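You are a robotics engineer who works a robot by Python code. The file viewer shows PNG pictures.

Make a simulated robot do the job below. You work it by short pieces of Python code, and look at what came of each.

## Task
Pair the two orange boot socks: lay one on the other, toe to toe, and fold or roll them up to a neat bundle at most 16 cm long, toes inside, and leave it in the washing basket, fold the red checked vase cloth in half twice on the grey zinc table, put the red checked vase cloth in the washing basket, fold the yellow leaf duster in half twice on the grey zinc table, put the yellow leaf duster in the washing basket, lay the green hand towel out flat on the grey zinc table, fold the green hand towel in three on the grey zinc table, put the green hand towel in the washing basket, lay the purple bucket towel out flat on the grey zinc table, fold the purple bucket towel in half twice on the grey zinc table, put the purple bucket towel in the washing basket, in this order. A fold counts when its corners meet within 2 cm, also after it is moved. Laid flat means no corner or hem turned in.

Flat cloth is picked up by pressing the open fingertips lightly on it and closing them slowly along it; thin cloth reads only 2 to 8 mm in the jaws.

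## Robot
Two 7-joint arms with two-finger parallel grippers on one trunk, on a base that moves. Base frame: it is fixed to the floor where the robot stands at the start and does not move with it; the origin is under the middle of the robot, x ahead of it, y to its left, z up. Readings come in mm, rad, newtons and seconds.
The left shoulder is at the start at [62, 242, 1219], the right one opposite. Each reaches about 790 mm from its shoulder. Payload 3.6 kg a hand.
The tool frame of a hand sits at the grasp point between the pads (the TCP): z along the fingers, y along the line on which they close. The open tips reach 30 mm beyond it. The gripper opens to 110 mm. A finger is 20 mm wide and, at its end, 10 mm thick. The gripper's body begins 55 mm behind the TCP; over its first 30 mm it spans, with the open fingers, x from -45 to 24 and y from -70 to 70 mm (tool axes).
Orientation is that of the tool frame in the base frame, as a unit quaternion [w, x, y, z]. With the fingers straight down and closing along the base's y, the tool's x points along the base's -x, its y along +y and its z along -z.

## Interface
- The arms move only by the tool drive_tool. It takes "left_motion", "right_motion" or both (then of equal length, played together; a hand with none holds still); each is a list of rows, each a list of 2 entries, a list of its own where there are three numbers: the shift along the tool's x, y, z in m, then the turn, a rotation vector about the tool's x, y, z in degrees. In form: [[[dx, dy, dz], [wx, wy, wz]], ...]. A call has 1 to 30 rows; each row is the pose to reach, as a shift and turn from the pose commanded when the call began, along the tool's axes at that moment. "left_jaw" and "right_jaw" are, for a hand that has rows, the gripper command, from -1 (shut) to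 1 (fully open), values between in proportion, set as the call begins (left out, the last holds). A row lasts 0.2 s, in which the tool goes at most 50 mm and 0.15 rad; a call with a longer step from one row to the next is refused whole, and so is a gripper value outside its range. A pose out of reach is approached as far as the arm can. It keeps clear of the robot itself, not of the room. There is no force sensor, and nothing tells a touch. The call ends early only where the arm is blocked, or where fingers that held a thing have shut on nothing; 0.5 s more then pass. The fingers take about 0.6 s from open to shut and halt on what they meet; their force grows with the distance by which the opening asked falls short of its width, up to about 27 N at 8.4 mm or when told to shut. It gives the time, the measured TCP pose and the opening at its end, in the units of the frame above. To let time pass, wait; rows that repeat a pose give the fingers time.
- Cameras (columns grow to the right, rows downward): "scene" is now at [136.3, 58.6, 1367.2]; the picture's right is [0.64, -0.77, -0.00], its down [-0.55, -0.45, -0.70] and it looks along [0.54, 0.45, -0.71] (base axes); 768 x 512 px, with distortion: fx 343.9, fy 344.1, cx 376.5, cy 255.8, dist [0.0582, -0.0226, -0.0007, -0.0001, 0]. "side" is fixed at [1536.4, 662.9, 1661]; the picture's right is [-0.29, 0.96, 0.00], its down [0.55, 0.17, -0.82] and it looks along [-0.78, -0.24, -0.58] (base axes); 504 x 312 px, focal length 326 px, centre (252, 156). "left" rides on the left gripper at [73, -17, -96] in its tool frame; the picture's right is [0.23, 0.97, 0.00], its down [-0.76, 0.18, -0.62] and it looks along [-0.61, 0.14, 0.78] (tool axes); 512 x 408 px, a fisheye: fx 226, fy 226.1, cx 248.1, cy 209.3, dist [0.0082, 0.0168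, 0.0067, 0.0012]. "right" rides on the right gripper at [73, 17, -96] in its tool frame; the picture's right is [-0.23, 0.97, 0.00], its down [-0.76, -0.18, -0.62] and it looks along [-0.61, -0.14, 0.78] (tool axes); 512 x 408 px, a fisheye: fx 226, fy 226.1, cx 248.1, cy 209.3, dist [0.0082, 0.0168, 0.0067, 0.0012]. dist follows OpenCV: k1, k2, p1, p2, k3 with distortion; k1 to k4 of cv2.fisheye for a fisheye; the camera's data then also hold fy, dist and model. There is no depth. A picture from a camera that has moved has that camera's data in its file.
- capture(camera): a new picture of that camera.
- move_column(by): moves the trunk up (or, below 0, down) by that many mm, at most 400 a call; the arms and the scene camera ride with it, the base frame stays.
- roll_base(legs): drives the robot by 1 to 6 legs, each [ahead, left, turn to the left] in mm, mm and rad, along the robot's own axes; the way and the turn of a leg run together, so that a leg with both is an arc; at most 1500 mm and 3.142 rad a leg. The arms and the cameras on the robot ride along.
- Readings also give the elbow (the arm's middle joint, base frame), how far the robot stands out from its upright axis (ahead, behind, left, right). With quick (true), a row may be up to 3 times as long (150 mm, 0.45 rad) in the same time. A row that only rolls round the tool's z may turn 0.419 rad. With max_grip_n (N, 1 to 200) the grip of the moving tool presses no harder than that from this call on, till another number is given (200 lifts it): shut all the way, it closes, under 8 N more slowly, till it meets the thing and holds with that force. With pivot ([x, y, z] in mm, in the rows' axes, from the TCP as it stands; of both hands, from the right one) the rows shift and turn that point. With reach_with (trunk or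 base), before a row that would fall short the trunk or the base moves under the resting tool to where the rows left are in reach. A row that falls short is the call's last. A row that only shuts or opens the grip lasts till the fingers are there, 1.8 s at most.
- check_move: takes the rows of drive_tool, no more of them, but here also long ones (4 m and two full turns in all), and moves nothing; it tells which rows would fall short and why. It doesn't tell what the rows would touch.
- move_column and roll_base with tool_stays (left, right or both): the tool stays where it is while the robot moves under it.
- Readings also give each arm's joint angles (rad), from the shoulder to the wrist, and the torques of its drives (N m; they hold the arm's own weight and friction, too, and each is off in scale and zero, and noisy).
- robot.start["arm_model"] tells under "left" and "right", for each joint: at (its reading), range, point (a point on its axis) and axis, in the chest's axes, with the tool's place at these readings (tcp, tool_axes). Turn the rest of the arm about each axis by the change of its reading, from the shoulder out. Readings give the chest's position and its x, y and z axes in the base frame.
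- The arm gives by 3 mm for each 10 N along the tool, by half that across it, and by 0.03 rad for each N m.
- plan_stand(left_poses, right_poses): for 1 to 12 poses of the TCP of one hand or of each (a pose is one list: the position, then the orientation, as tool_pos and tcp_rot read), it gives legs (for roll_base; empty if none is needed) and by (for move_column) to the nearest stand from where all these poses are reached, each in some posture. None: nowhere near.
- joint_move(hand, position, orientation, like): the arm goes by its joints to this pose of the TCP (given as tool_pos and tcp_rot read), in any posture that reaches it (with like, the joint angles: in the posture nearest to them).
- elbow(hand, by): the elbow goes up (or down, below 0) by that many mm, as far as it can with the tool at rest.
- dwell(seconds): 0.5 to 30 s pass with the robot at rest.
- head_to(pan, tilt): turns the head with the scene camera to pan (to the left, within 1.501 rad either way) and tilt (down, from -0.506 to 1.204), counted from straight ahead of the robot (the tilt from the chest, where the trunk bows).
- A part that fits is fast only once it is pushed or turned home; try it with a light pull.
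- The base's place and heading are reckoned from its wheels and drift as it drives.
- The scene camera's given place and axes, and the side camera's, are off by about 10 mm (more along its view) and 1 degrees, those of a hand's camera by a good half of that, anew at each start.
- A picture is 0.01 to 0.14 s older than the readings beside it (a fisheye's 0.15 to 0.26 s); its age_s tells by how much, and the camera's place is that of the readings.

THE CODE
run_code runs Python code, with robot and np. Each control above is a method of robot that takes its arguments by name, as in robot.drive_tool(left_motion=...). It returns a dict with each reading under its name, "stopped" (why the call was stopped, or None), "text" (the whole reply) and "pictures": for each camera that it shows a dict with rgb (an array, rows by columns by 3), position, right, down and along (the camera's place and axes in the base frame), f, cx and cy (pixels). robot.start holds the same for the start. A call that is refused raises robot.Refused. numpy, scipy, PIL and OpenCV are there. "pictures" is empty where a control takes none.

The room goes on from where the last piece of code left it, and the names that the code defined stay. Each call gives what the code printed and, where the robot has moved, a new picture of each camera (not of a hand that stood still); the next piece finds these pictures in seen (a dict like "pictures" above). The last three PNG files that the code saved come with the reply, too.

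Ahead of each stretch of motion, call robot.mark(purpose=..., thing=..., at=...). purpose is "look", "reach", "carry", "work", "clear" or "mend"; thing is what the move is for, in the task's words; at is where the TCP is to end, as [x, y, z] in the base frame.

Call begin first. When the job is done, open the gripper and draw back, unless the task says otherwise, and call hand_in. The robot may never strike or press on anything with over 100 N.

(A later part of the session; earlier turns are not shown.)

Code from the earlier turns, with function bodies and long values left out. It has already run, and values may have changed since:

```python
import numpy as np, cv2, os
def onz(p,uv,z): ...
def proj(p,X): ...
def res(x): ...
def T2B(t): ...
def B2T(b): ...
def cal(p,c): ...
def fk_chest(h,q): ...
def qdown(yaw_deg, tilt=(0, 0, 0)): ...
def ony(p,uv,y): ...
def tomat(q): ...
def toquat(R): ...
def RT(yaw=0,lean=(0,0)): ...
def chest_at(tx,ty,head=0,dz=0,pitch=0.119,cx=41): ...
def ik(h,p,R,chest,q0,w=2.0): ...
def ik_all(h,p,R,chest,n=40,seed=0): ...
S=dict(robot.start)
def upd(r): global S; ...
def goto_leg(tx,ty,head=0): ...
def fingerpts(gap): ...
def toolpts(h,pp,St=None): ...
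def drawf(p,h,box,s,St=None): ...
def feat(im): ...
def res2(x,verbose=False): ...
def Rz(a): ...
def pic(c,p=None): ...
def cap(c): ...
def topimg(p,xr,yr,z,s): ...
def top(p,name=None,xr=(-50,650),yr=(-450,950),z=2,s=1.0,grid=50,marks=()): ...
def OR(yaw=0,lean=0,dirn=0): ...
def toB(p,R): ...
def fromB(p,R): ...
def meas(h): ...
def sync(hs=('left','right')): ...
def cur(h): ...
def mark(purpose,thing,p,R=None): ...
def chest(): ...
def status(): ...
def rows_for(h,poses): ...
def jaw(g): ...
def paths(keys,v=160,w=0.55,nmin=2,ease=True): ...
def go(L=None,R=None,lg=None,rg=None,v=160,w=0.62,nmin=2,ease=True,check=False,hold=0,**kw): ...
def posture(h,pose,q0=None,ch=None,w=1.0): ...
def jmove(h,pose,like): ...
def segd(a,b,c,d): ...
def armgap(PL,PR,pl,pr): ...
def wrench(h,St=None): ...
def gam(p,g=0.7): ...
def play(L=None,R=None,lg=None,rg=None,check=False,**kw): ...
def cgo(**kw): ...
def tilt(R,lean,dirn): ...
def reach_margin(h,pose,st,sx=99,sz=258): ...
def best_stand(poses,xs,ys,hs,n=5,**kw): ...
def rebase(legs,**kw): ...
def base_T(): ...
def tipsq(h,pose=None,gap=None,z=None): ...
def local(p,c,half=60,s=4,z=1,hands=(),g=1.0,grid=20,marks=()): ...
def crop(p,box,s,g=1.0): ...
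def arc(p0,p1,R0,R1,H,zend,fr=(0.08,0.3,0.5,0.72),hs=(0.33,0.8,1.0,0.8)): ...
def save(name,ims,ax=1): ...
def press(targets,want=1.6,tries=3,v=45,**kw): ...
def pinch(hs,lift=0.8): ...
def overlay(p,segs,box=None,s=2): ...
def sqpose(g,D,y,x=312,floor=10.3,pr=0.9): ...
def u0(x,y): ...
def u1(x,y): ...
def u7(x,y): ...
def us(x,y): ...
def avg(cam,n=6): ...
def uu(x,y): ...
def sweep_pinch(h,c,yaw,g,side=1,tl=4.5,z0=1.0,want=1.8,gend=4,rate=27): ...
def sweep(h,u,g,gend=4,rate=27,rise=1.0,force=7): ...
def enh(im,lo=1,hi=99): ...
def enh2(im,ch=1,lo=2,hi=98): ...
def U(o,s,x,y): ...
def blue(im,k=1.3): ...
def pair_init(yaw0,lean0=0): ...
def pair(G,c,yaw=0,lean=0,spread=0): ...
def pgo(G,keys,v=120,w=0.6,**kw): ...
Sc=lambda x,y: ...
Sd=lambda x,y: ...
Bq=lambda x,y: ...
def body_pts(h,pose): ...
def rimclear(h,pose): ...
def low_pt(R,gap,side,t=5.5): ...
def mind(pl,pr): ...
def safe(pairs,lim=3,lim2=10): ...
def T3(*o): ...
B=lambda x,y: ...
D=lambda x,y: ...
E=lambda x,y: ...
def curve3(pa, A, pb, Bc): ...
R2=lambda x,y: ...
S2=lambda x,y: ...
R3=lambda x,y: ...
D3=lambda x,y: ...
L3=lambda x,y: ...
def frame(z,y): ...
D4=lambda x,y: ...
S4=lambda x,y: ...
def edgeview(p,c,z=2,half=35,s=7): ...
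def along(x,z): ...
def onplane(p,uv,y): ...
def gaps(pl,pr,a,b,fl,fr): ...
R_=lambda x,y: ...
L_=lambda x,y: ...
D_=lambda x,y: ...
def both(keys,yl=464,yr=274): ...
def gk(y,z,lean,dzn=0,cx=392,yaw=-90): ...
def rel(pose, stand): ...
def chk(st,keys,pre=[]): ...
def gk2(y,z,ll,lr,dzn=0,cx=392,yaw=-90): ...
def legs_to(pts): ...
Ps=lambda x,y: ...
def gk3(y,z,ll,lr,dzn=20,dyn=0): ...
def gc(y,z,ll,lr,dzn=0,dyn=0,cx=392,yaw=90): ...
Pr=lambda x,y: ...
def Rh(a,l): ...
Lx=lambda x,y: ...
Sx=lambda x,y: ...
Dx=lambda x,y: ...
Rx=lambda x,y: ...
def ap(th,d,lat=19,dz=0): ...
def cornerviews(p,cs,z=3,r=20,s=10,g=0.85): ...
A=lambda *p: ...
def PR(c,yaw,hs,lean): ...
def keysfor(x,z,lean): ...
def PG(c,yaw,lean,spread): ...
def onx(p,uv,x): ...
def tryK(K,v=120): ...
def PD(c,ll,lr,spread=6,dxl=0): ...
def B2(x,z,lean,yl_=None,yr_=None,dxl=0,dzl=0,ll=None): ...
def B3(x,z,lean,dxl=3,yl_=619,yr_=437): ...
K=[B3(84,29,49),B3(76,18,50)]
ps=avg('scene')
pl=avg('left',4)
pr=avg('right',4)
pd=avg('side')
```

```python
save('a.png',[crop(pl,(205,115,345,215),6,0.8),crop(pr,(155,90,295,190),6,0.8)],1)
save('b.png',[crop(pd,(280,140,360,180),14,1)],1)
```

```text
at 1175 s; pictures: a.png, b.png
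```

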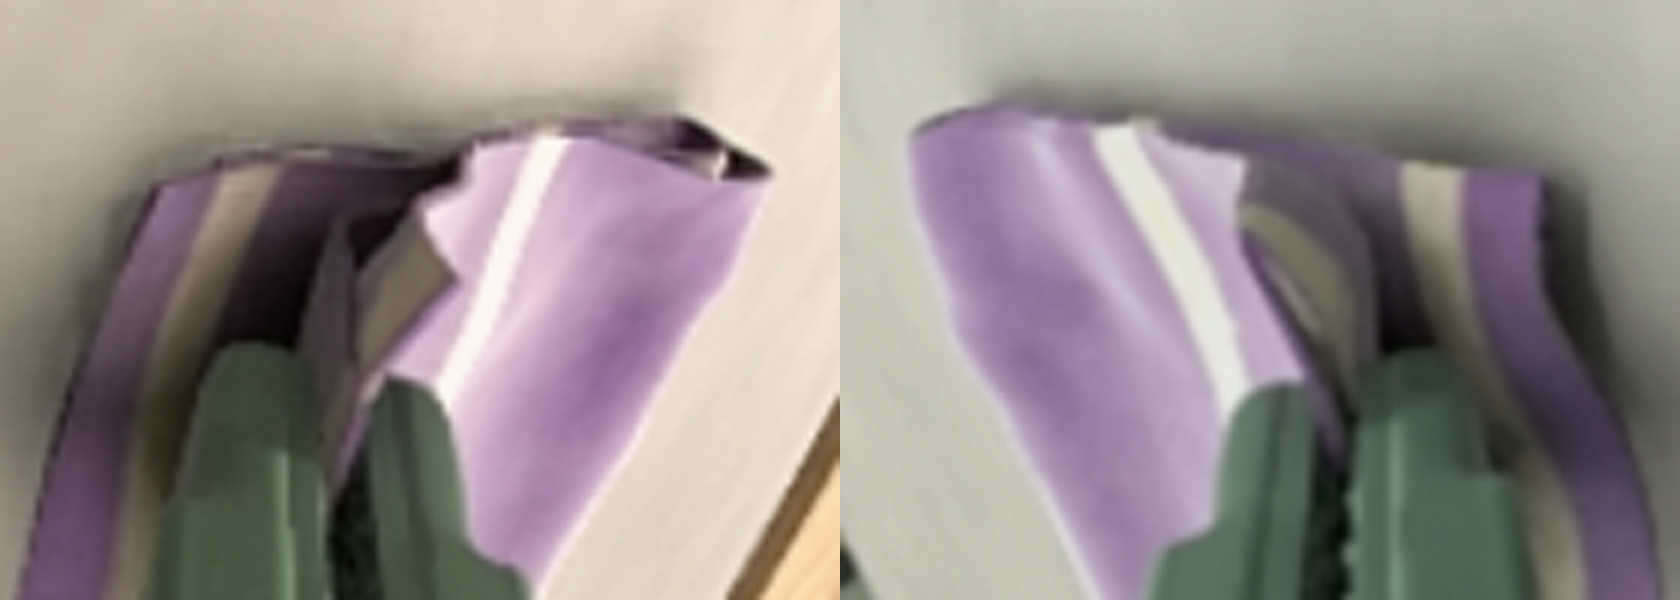

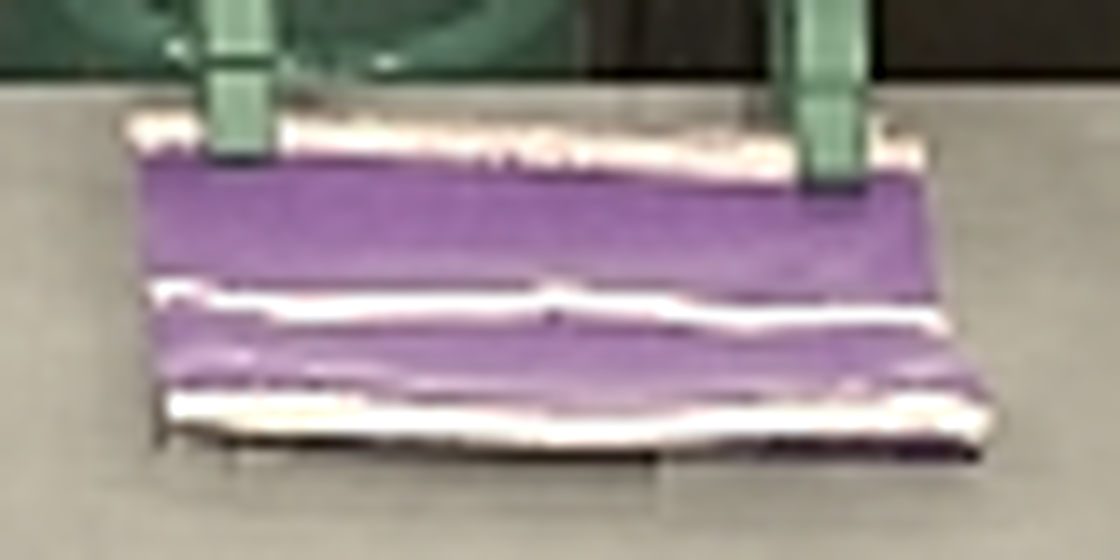

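```python
K=[B3(74,21.5,50),B3(62,23,49),B3(40,30,46),B3(30,50,40)]
print(tryK(K))
mark('clear','purple bucket towel',*K[-1][0])
cgo(L=[k[0] for k in K],R=[k[1] for k in K],v=[8,40,70,90],lg=20,rg=20)
status()
ps=avg('scene'); pl=avg('left',4); pr=avg('right',4); pd=avg('side')
save('a.png',[top(ps,xr=(-20,260),yr=(360,700),z=5,s=3,grid=20)],1)
save('b.png',[top(pl,xr=(20,240),yr=(540,700),z=5,s=4,grid=20),top(pr,xr=(20,240),yr=(360,520),z=5,s=4,grid=20)],1)
```

```text
(4, 'every row is in reach')
left tip [ 33.3 619.5  50.4] err [0.3 0.5 0.4] rot [ 0.3 -0.1  0.1] gap 19.8 q [ 1.35  0.47 -1.89  1.98  0.92 -1.68  0.74] tau [12.  -0.1  4.2  3.4 -0.5 -0.4  0.1] el [-116.  893.  313.]
right tip [ 26.5 436.5  48.9] err [-0.5 -0.5 -1.1] rot [-0.1  0.   0.1] gap 19.8 q [ 1.18  0.55 -1.71  2.02  0.85 -1.72  0.6 ] tau [11.1 -0.4  6.3  2.6 -0.8 -0.2 -0.1] el [-151.  156.  277.]
at 1178 s; pictures: scene, right, left, side, a.png, b.png
```

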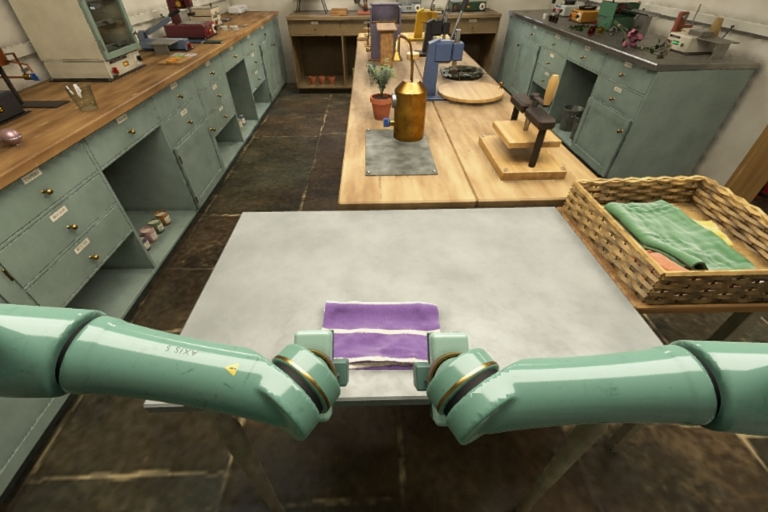

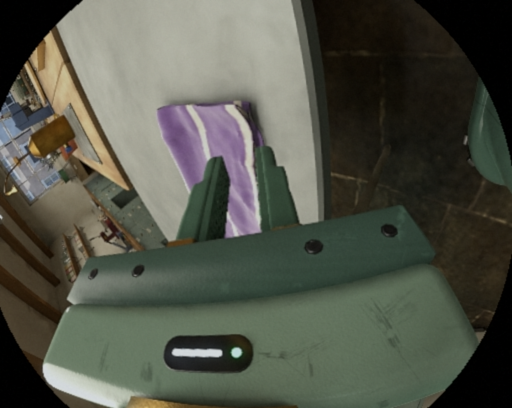

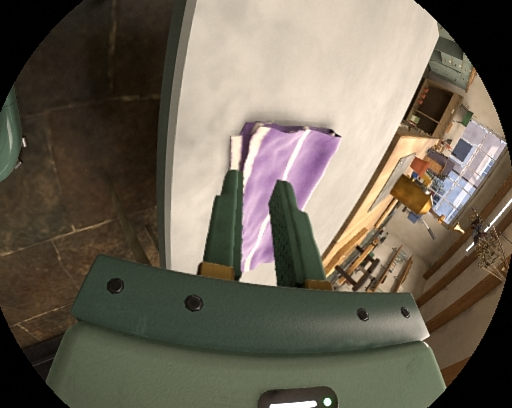

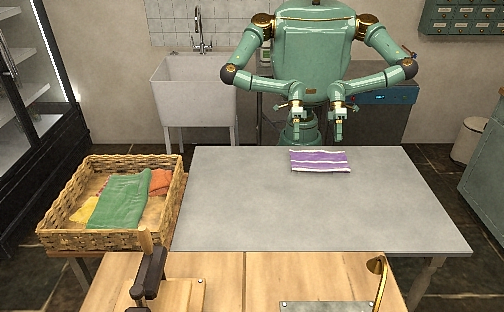

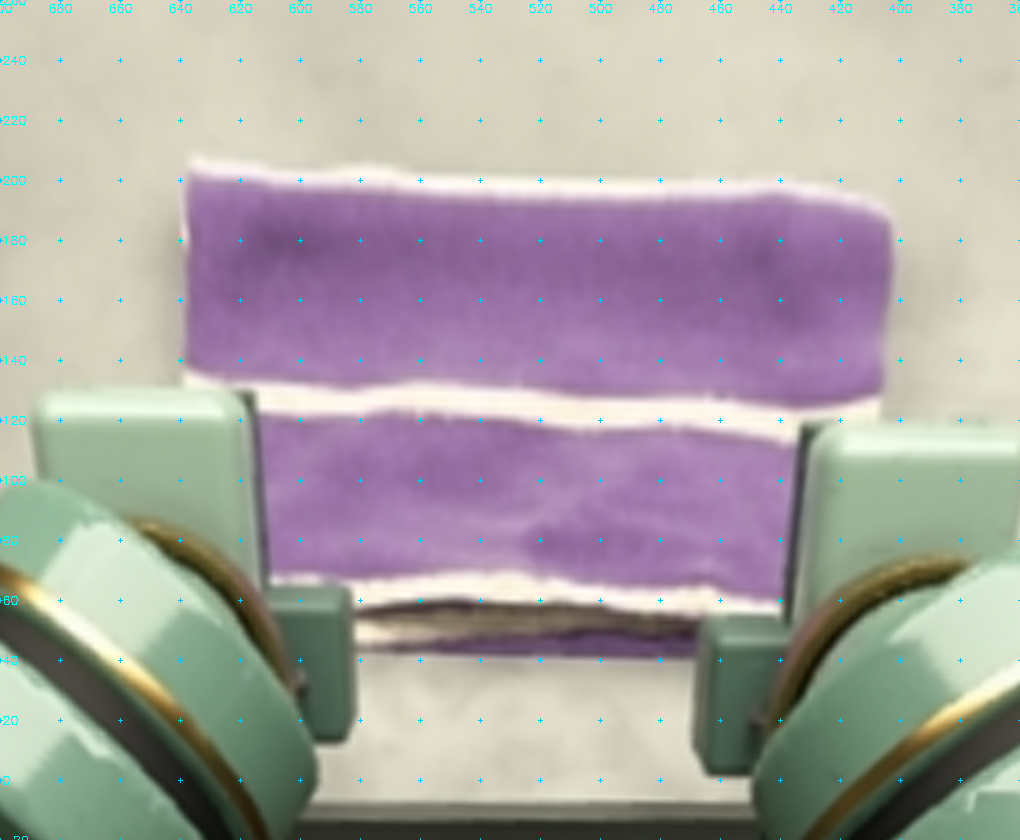

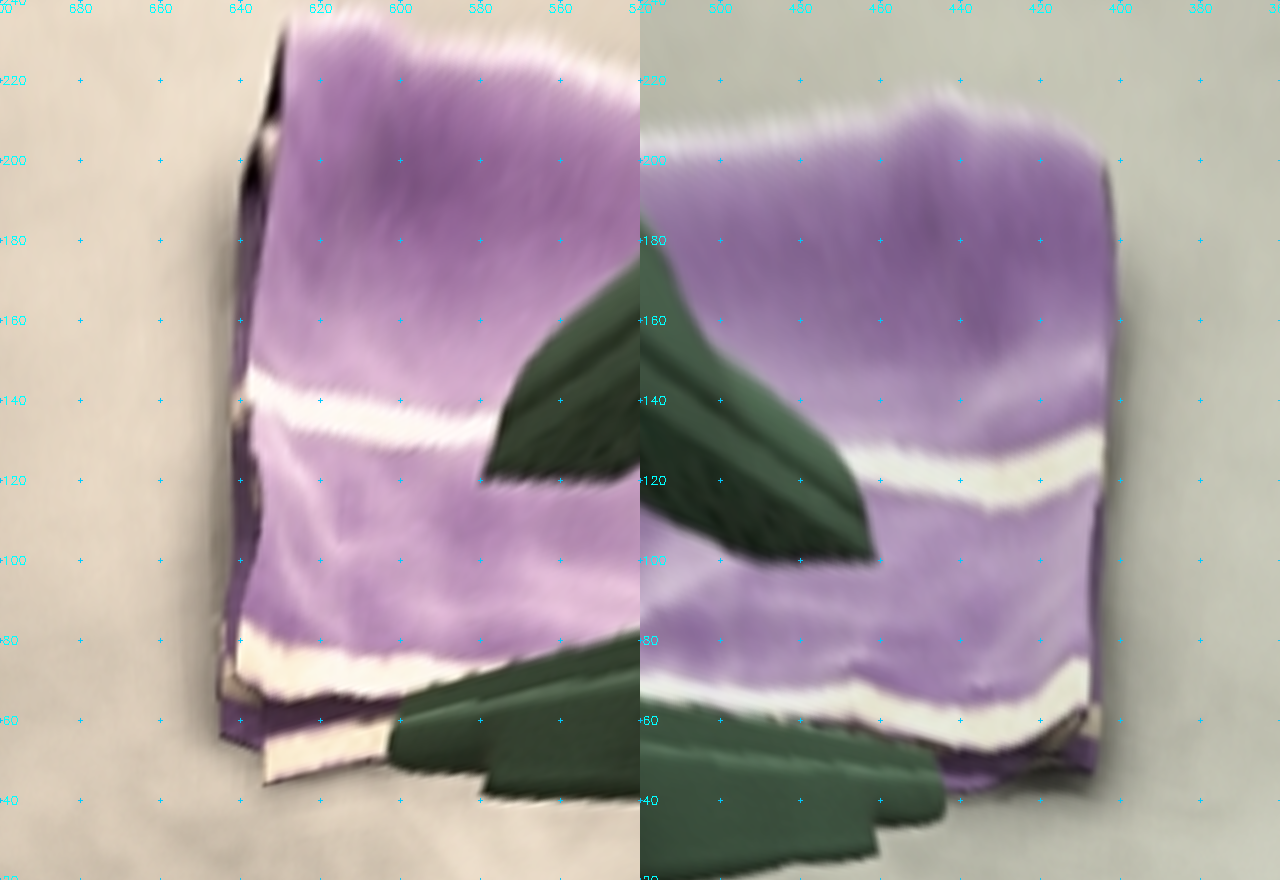

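```python
pl=avg('left',8); pr=avg('right',8); pd=avg('side',10)
save('a.png',[crop(pl,(220,110,300,190),10,1.2),crop(pr,(200,85,280,165),10,0.9)],1)
save('b.png',[crop(pd,(280,140,360,180),16,1.2)],1)
print(pl['position'],pr['position'])
```

```text
[-58.87492466 692.61599754 127.34046422] [-69.81974904 371.0187765  134.27729854]
at 1178 s; pictures: a.png, b.png
```

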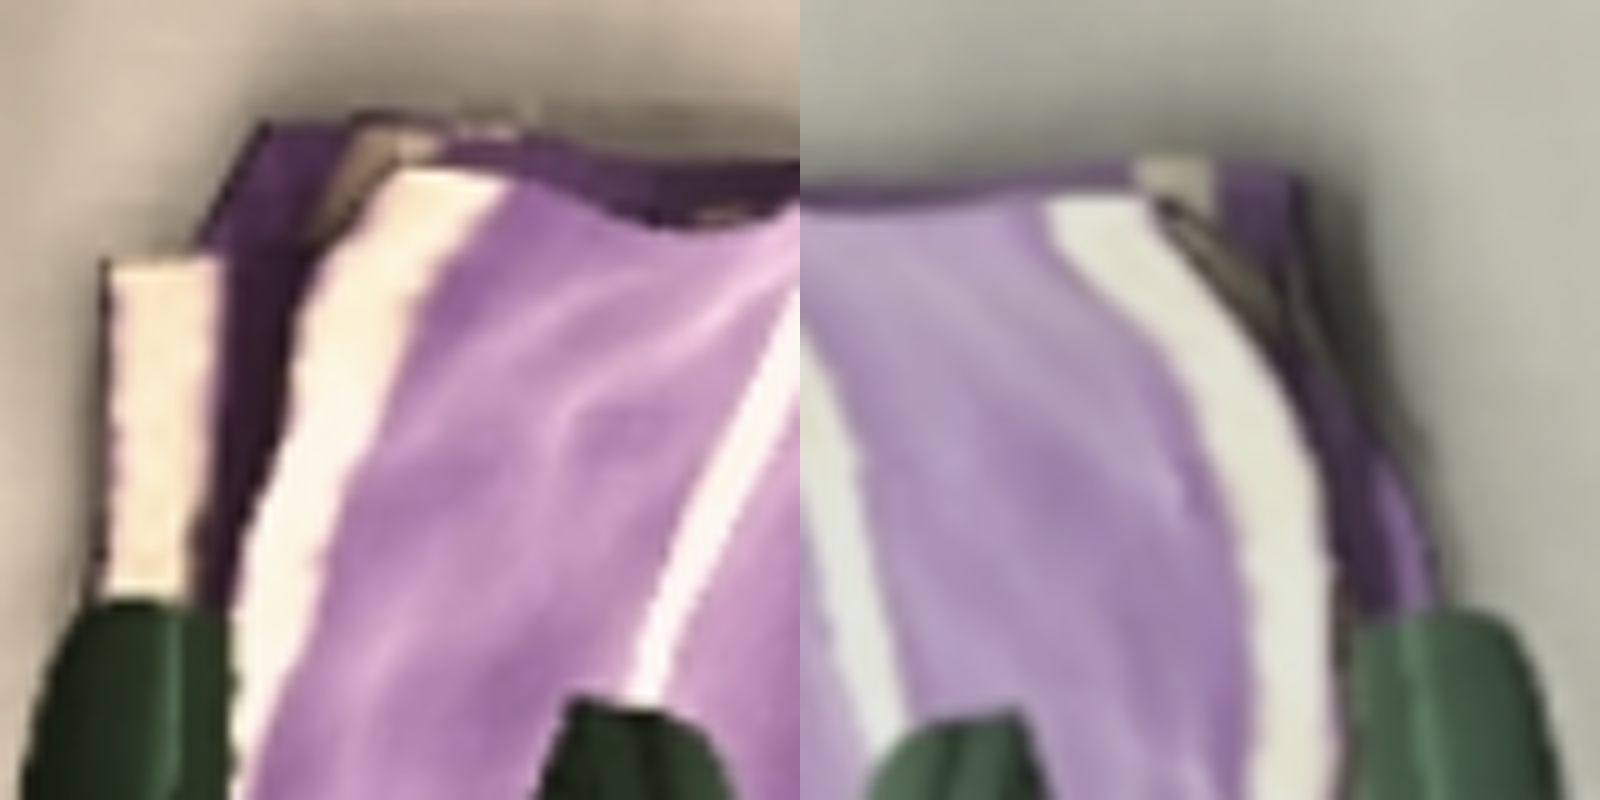

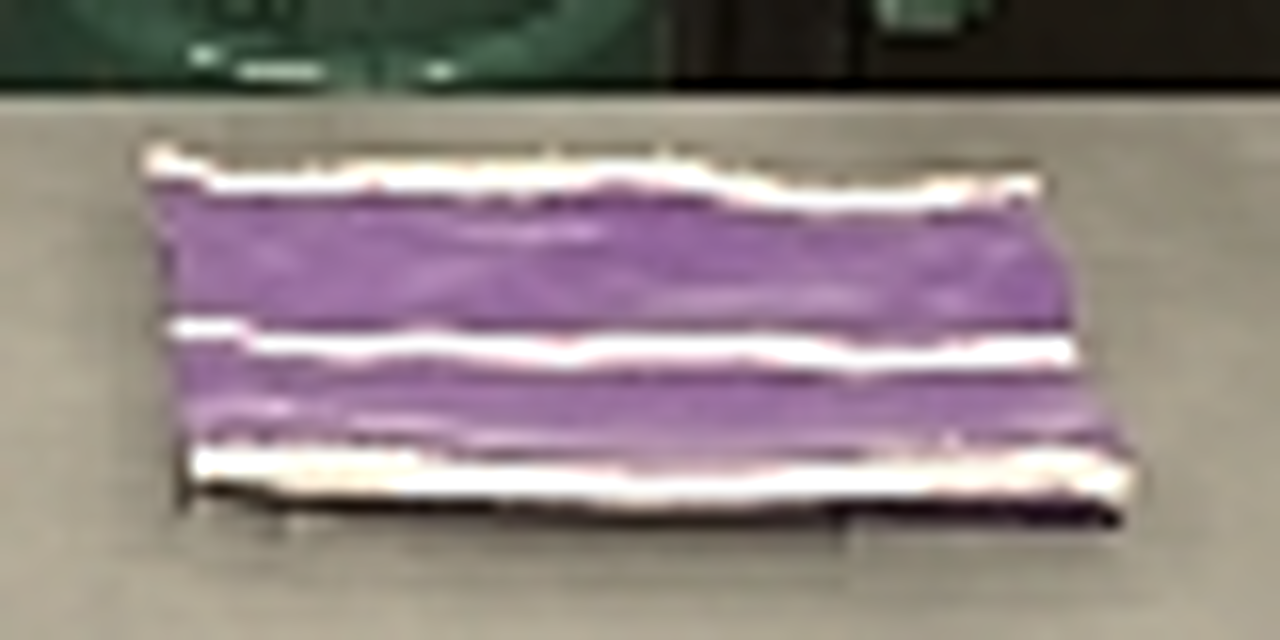

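```python
C={'B-':(230.3,135.7),'T-':(258.7,126.5),'B+':(245.7,121.7),'T+':(254.5,121)}
for k,uv in C.items():
    print(k,[onz(pl,[uv],z)[0].round(1).tolist() for z in (2,6,10,15,20)])
print(T3((pl,C['T-']),(pd,(344.5,150.6))))
# right corners
for k,uv in {'top':(234.3,104.3),'bot':(249.7,102.3)}.items():
    print(k,[onz(pr,[uv],z)[0].round(1).tolist() for z in (2,6,10,15,20)])
print(T3((pr,(234.3,104.3)),(pd,(288.5,148.8))))
save('a.png',[crop(pl,(200,100,360,290),5,1.1),crop(pr,(140,80,300,270),5,0.9)],1)
```

```text
B- [[46.7, 632.7, 2.0], [43.3, 634.6, 6.0], [39.9, 636.5, 10.0], [35.7, 638.9, 15.0], [31.5, 641.3, 20.0]]
T- [[74.2, 639.7, 2.0], [70.0, 641.4, 6.0], [65.7, 643.0, 10.0], [60.4, 645.2, 15.0], [55.1, 647.3, 20.0]]
B+ [[58.7, 644.0, 2.0], [54.9, 645.6, 6.0], [51.2, 647.1, 10.0], [46.5, 649.0, 15.0], [41.8, 651.0, 20.0]]
T+ [[67.8, 644.6, 2.0], [63.8, 646.1, 6.0], [59.7, 647.6, 10.0], [54.7, 649.6, 15.0], [49.6, 651.5, 20.0]]
(array([ 62.7, 645. ,  13.1]), array([0.7, 0.7]))
top [[66.4, 409.0, 2.0], [62.3, 407.9, 6.0], [58.2, 406.7, 10.0], [53.0, 405.3, 15.0], [47.9, 403.9, 20.0]]
bot [[49.3, 408.0, 2.0], [45.7, 406.9, 6.0], [42.1, 405.7, 10.0], [37.6, 404.3, 15.0], [33.1, 402.9, 20.0]]
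(array([ 53.1, 406.6,  15.2]), array([1.3, 1.3]))
at 1178 s; pictures: a.png
```

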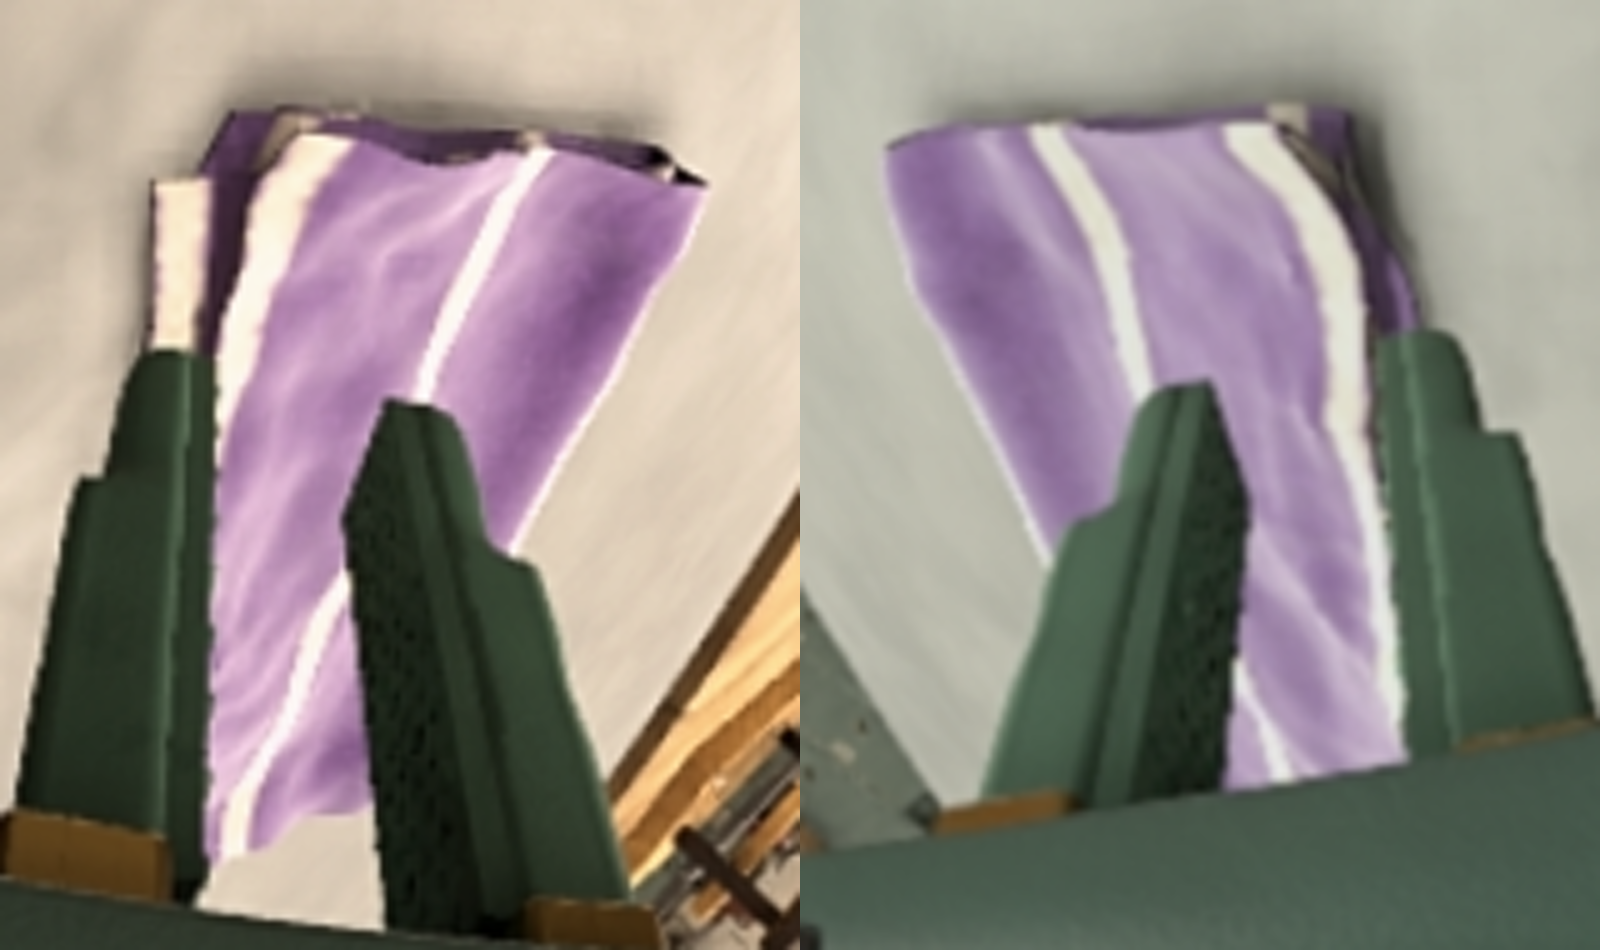

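```python
ps=avg('scene',12)
save('a.png',[crop(ps,(315,295,450,380),12,0.8)],1)
def fingerpts(h,pose=None,gap=None):
    p,R=meas(h) if pose is None else pose
    g=(S[h+'_gripper_opening'] if gap is None else gap)
    return [p+R@np.array([sx*10,sy*(g/2+t),0]) for sy in(-1,1) for t in (0,10) for sx in(-1,1)]
print([k for k in S.keys()])
```

```text
['stopped', 'text', 't', 'left_tool_pos', 'left_tcp_rot', 'left_finger_gap', 'left_joint angles', 'left_joint torques', 'left_elbow', 'right_tool_pos', 'right_tcp_rot', 'right_finger_gap', 'right_joint angles', 'right_joint torques', 'right_elbow', 'trunk travel left (down, up)', 'robot x, y, heading', 'stands out', 'chest position', 'chest axes', 'head pan, tilt', 'pictures', 'arm_model', 'the left hand was carried 16.0 mm aside', "left joints allow a turn about the tool's z of", "right joints allow a turn about the tool's z of"]
at 1178 s; pictures: a.png
```

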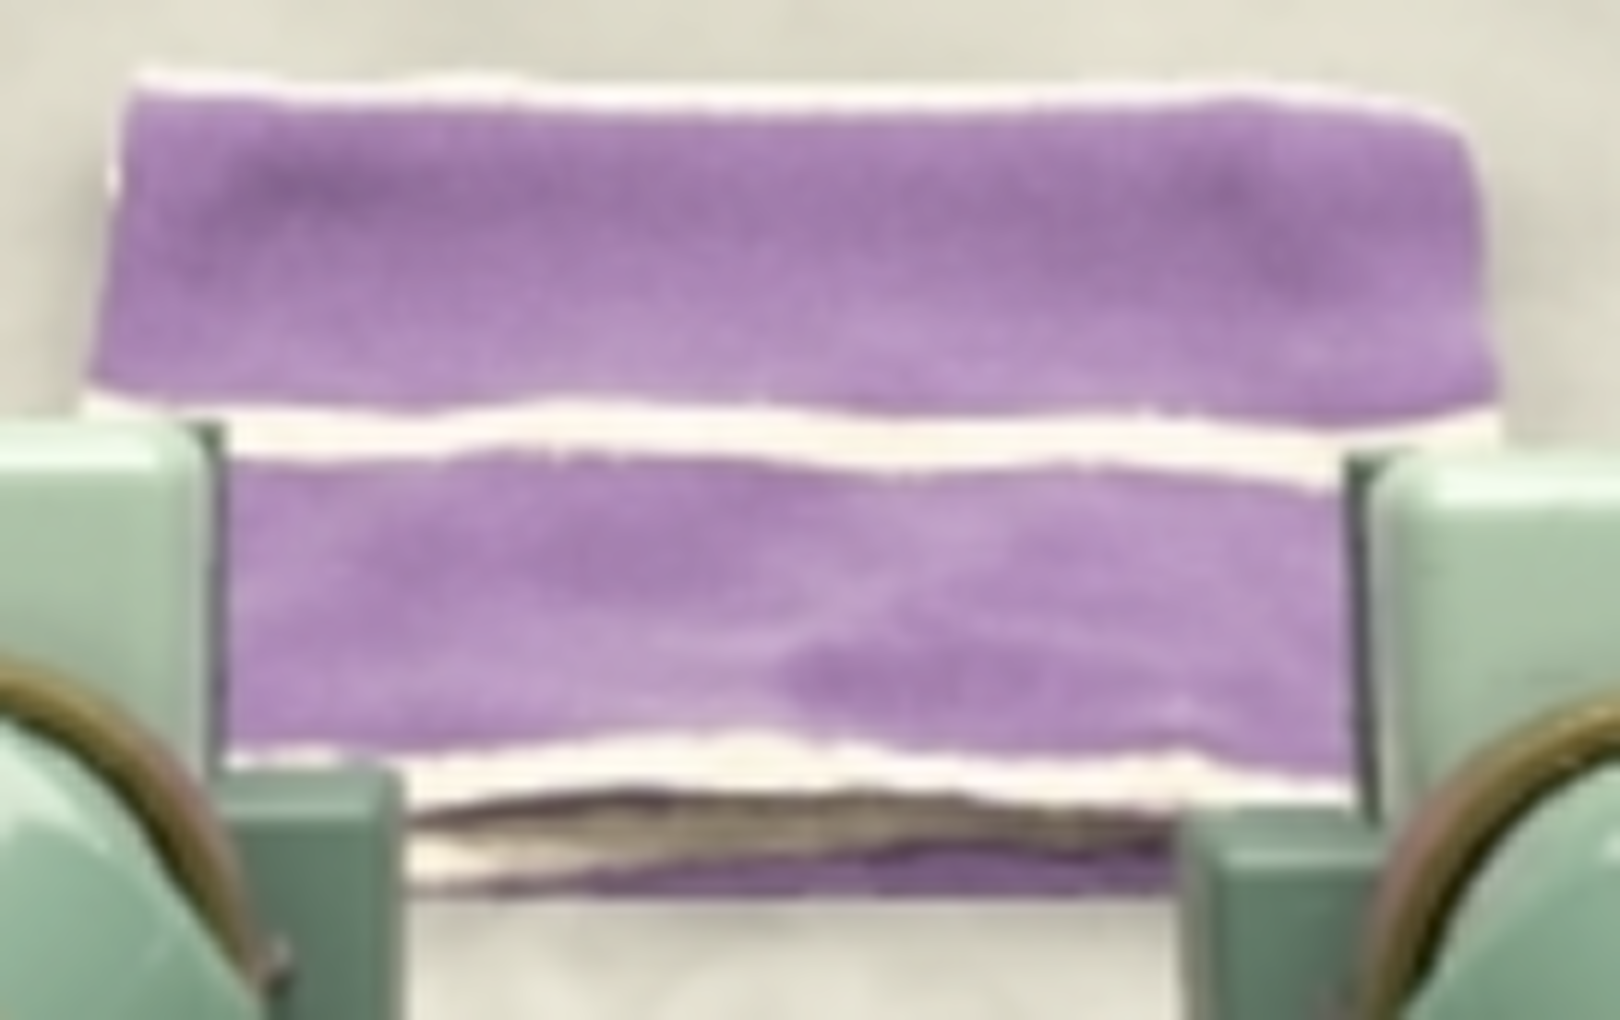

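```python
Lk=[(A(52,630,48),OR(-90,18,0)),(A(64,637,32),OR(-90,-3,0))]
print(go(L=Lk,check=True)[:300])
mark('mend','purple bucket towel',*Lk[-1])
pl0=pl
cgo(L=Lk,lg=32,v=110)
status()
pl=avg('left',8)
save('a.png',[crop(pl,(170,90,330,230),8,0.9)],1)
```

```text
every row is in reach
left tip [ 65.  637.2  31.8] err [ 1.   0.2 -0.2] rot [0.2 0.  0. ] gap 31.7 q [ 1.42  0.34 -1.73  1.29  1.93 -1.58 -0.11] tau [15.   0.8  4.3  1.5 -0.1  0.2  0.1] el [-97. 853. 336.]
right tip [ 25.8 436.2  49.6] err [-1.2 -0.8 -0.4] rot [-0.1  0.   0.1] gap 19.8 q [ 1.18  0.55 -1.71  2.02  0.85 -1.72  0.6 ] tau [11.7  0.5  6.8  2.5 -0.7 -0.2 -0. ] el [-151.  156.  277.]
at 1180 s; pictures: scene, left, side, a.png
```

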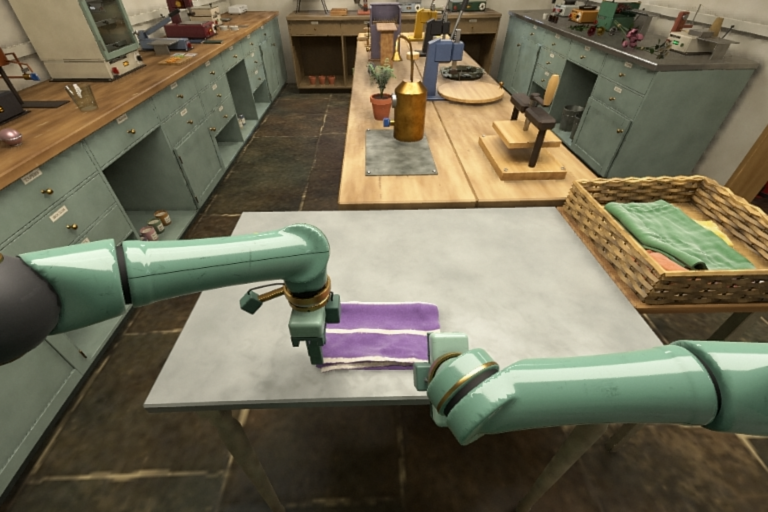

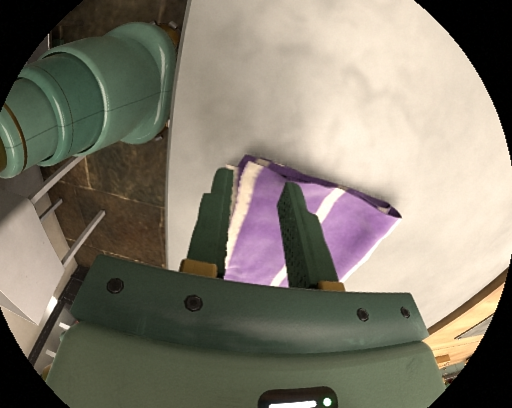

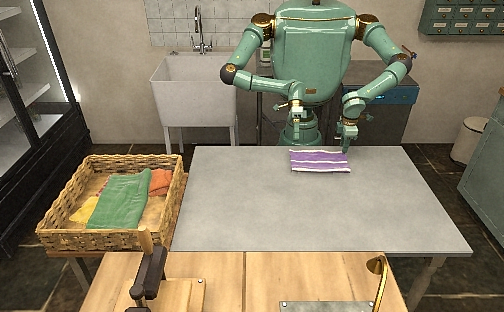

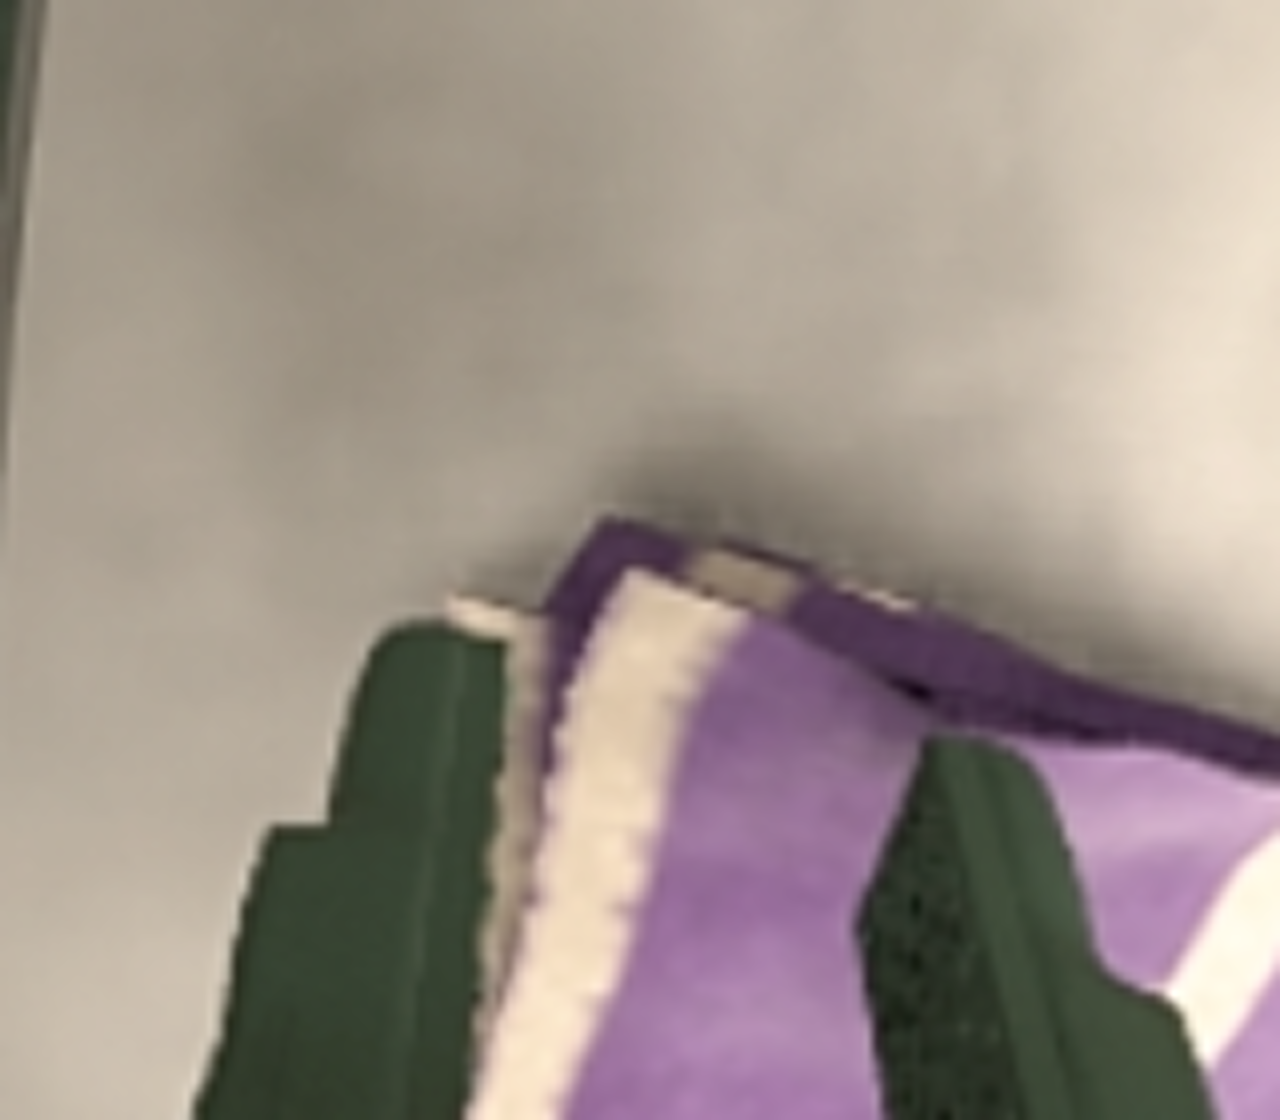

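```python
def uvc(box,s,x,y): return (box[0]+x/s-0.5,box[1]+y/s-0.5)
b=(170,90)
C2={'B-':uvc(b,8,445,595),'T-':uvc(b,8,628,568),'B+':uvc(b,8,603,515),'T+':uvc(b,8,725,543)}
for k in C2: print(k,T3((pl0,C[k]),(pl,C2[k])),[onz(pl,[C2[k]],z)[0].round(1).tolist() for z in (2,8,14)])
def fingerpts(h,pose=None,gap=None):
    p,R=meas(h) if pose is None else pose
    g=(S[h+'_finger_gap'] if gap is None else gap)
    return np.array([p+R@np.array([sx*10,sy*(g/2+t),0]) for sy in(-1,1) for t in (0,10) for sx in(-1,1)])
F=fingerpts('left'); uv=proj(pl,F)
im=crop(pl,(170,90,330,230),8,0.9)
for q in uv: cv2.drawMarker(im,(int((q[0]+.5-170)*8),int((q[1]+.5-90)*8)),(255,0,0),cv2.MARKER_CROSS,14,2)
ps=avg('scene',8)
save('a.png',[im[400:1100,200:1280]],1); save('b.png',[crop(ps,(300,320,450,385),10,0.9)],1)
print(F.round(1))
```

```text
B- (array([ 43.5, 634.5,   5.7]), array([0.1, 0.1])) [[43.3, 632.7, 2.0], [43.6, 635.8, 8.0], [43.9, 638.9, 14.0]]
T- (array([ 58.2, 646.3,  16.9]), array([0.3, 0.3])) [[59.0, 639.7, 2.0], [58.7, 642.5, 8.0], [58.4, 645.3, 14.0]]
B+ (array([ 55.5, 645.5,   5.3]), array([0.2, 0.2])) [[55.6, 644.2, 2.0], [55.4, 646.9, 8.0], [55.2, 649.5, 14.0]]
T+ (array([ 66.8, 644.9,   3.1]), array([0., 0.])) [[66.9, 644.4, 2.0], [66.2, 647.1, 8.0], [65.6, 649.7, 14.0]]
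[[ 49.1 627.2  32.6]
 [ 49.1 647.2  32.7]
 [ 39.2 627.2  33.2]
 [ 39.2 647.2  33.2]
 [ 80.8 627.2  31. ]
 [ 80.8 647.2  31. ]
 [ 90.8 627.2  30.5]
 [ 90.8 647.2  30.5]]
at 1180 s; pictures: a.png, b.png
```

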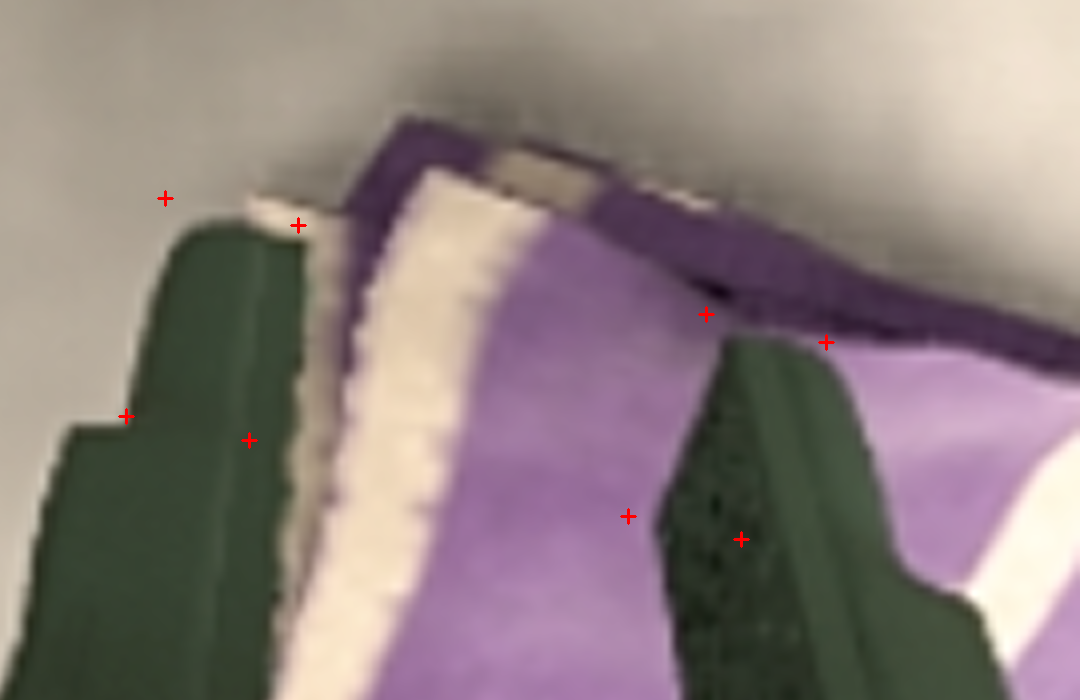

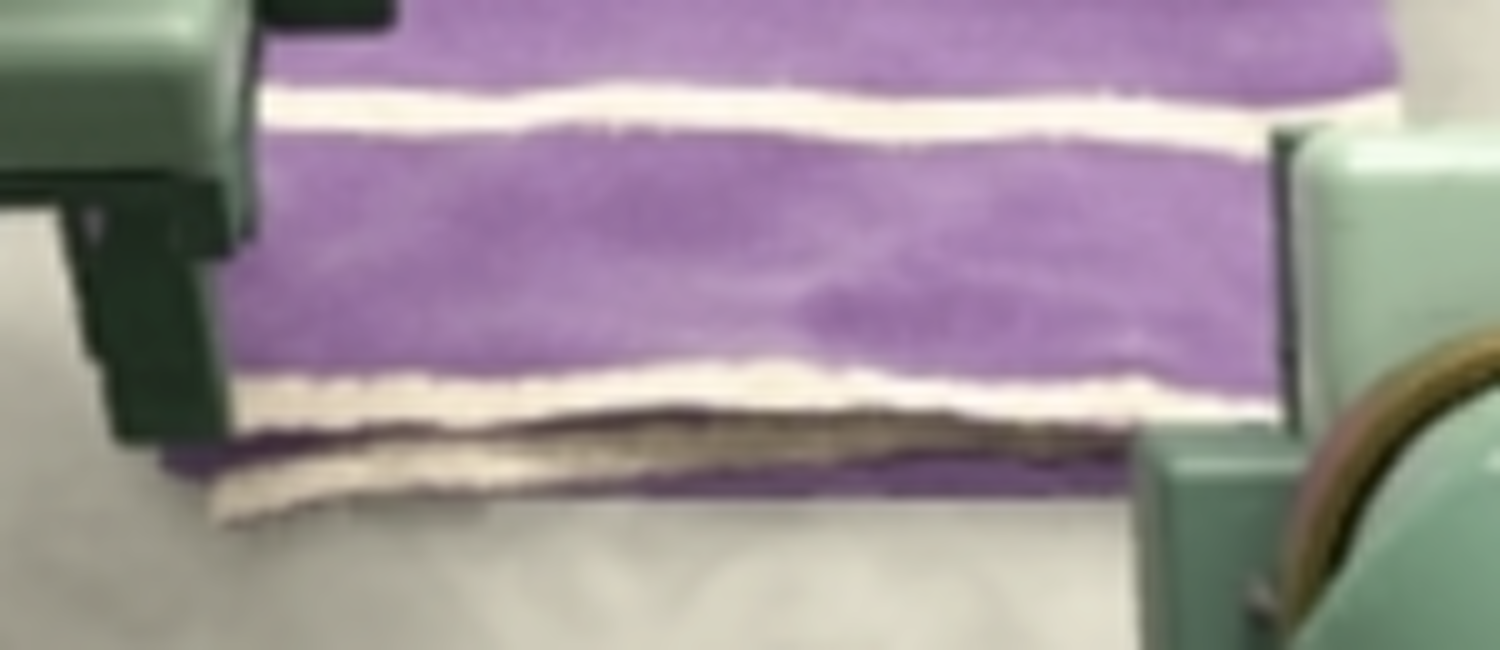

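```python
Lk=[(A(63.5,636,8),OR(-90,-6,0))]
mark('mend','purple bucket towel',*Lk[-1])
cgo(L=Lk,lg=26,v=45)
status()
pl1=pl; pl=avg('left',6)
save('a.png',[crop(pl,(190,120,330,230),9,0.8)],1)
```

```text
left tip [ 64.3 636.4   8.9] err [0.8 0.4 0.9] rot [ 0.3  0.  -0. ] gap 25.5 q [ 1.37  0.29 -1.72  1.17  1.96 -1.58 -0.19] tau [14.5 -0.2  3.8  1.4  0.  -0.   0.1] el [-98. 839. 321.]
right tip [ 25.8 436.2  49.7] err [-1.2 -0.8 -0.3] rot [-0.1  0.  -0. ] gap 19.8 q [ 1.18  0.55 -1.71  2.02  0.85 -1.72  0.6 ] tau [11.7  0.   6.7  2.2 -0.8 -0.2 -0. ] el [-151.  155.  277.]
at 1181 s; pictures: scene, left, side, a.png
```

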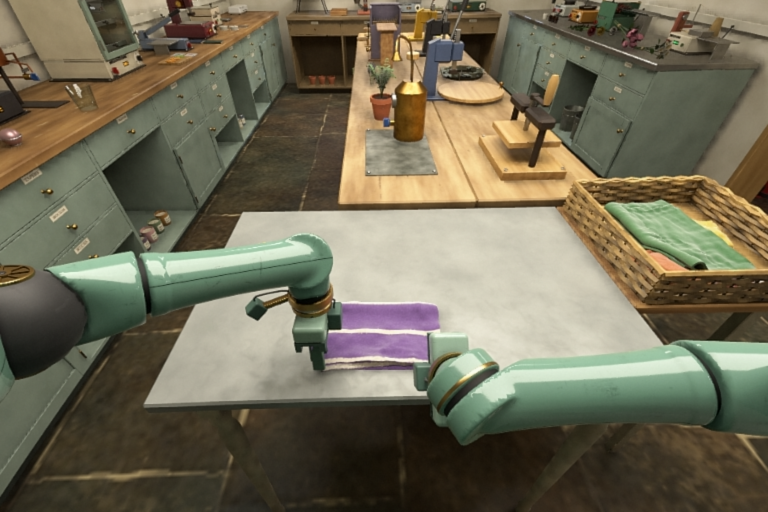

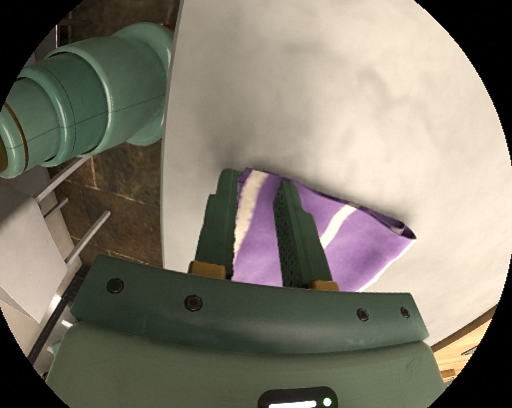

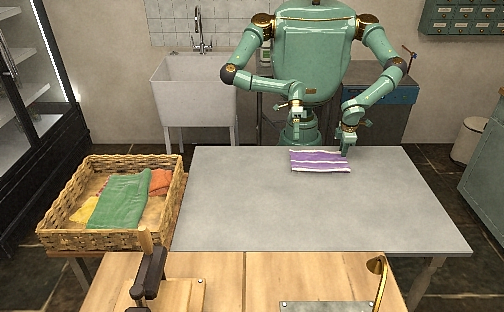

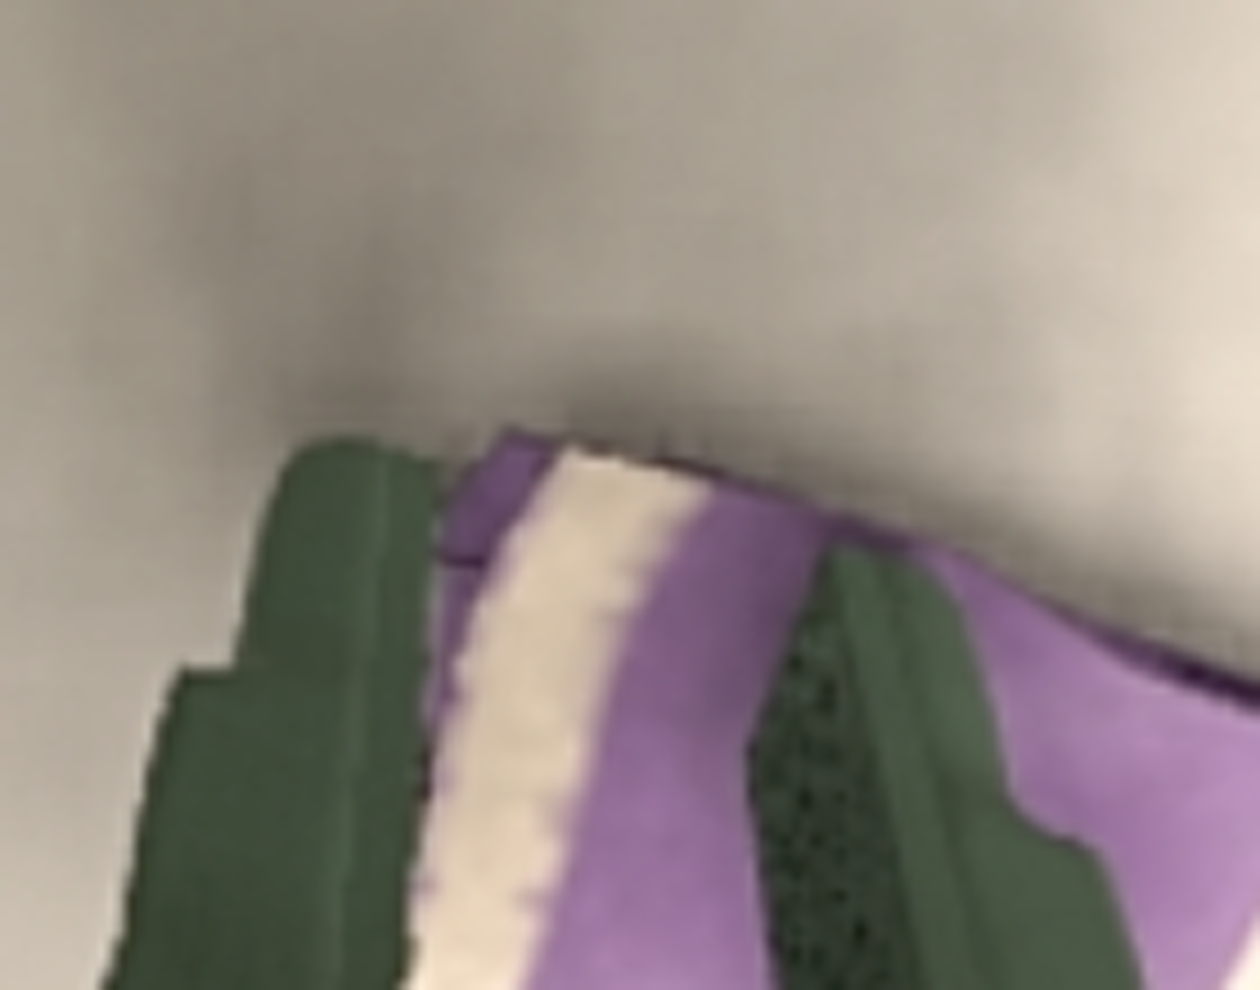

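```python
status()
pl=avg('left',6); pd=avg('side',8); ps=avg('scene',6)
b=(190,120)
uvT=uvc(b,9,570,445)
print([onz(pl,[uvT],z)[0].round(1).tolist() for z in (8,11,14,17)])
print('B+',[onz(pl,[uvc(b,9,508,428)],z)[0].round(1).tolist() for z in (3,5,8)])
print(fingerpts('left').round(1))
save('a.png',[crop(pl,(190,120,330,230),7,0.8),crop(ps,(300,335,360,382),16.4,0.8)[:770]],1)
```

```text
left tip [ 64.3 636.4   8.9] err [0.8 0.4 0.9] rot [ 0.3  0.  -0. ] gap 25.5 q [ 1.37  0.29 -1.72  1.17  1.96 -1.58 -0.19] tau [14.5 -0.2  3.8  1.4  0.  -0.   0.1] el [-98. 839. 321.]
right tip [ 25.8 436.2  49.7] err [-1.2 -0.8 -0.3] rot [-0.1  0.  -0. ] gap 19.8 q [ 1.18  0.55 -1.71  2.02  0.85 -1.72  0.6 ] tau [11.7  0.   6.7  2.2 -0.8 -0.2 -0. ] el [-151.  155.  277.]
[[61.1, 647.9, 8.0], [61.0, 649.4, 11.0], [60.9, 650.9, 14.0], [60.7, 652.5, 17.0]]
B+ [[56.8, 645.4, 3.0], [56.8, 646.4, 5.0], [56.8, 647.9, 8.0]]
[[ 51.6 626.4  10.2]
 [ 51.6 646.4  10.3]
 [ 41.7 626.4  11.2]
 [ 41.7 646.4  11.3]
 [ 77.  626.4   7.5]
 [ 77.  646.4   7.6]
 [ 86.9 626.4   6.4]
 [ 86.9 646.4   6.5]]
at 1181 s; pictures: a.png
```

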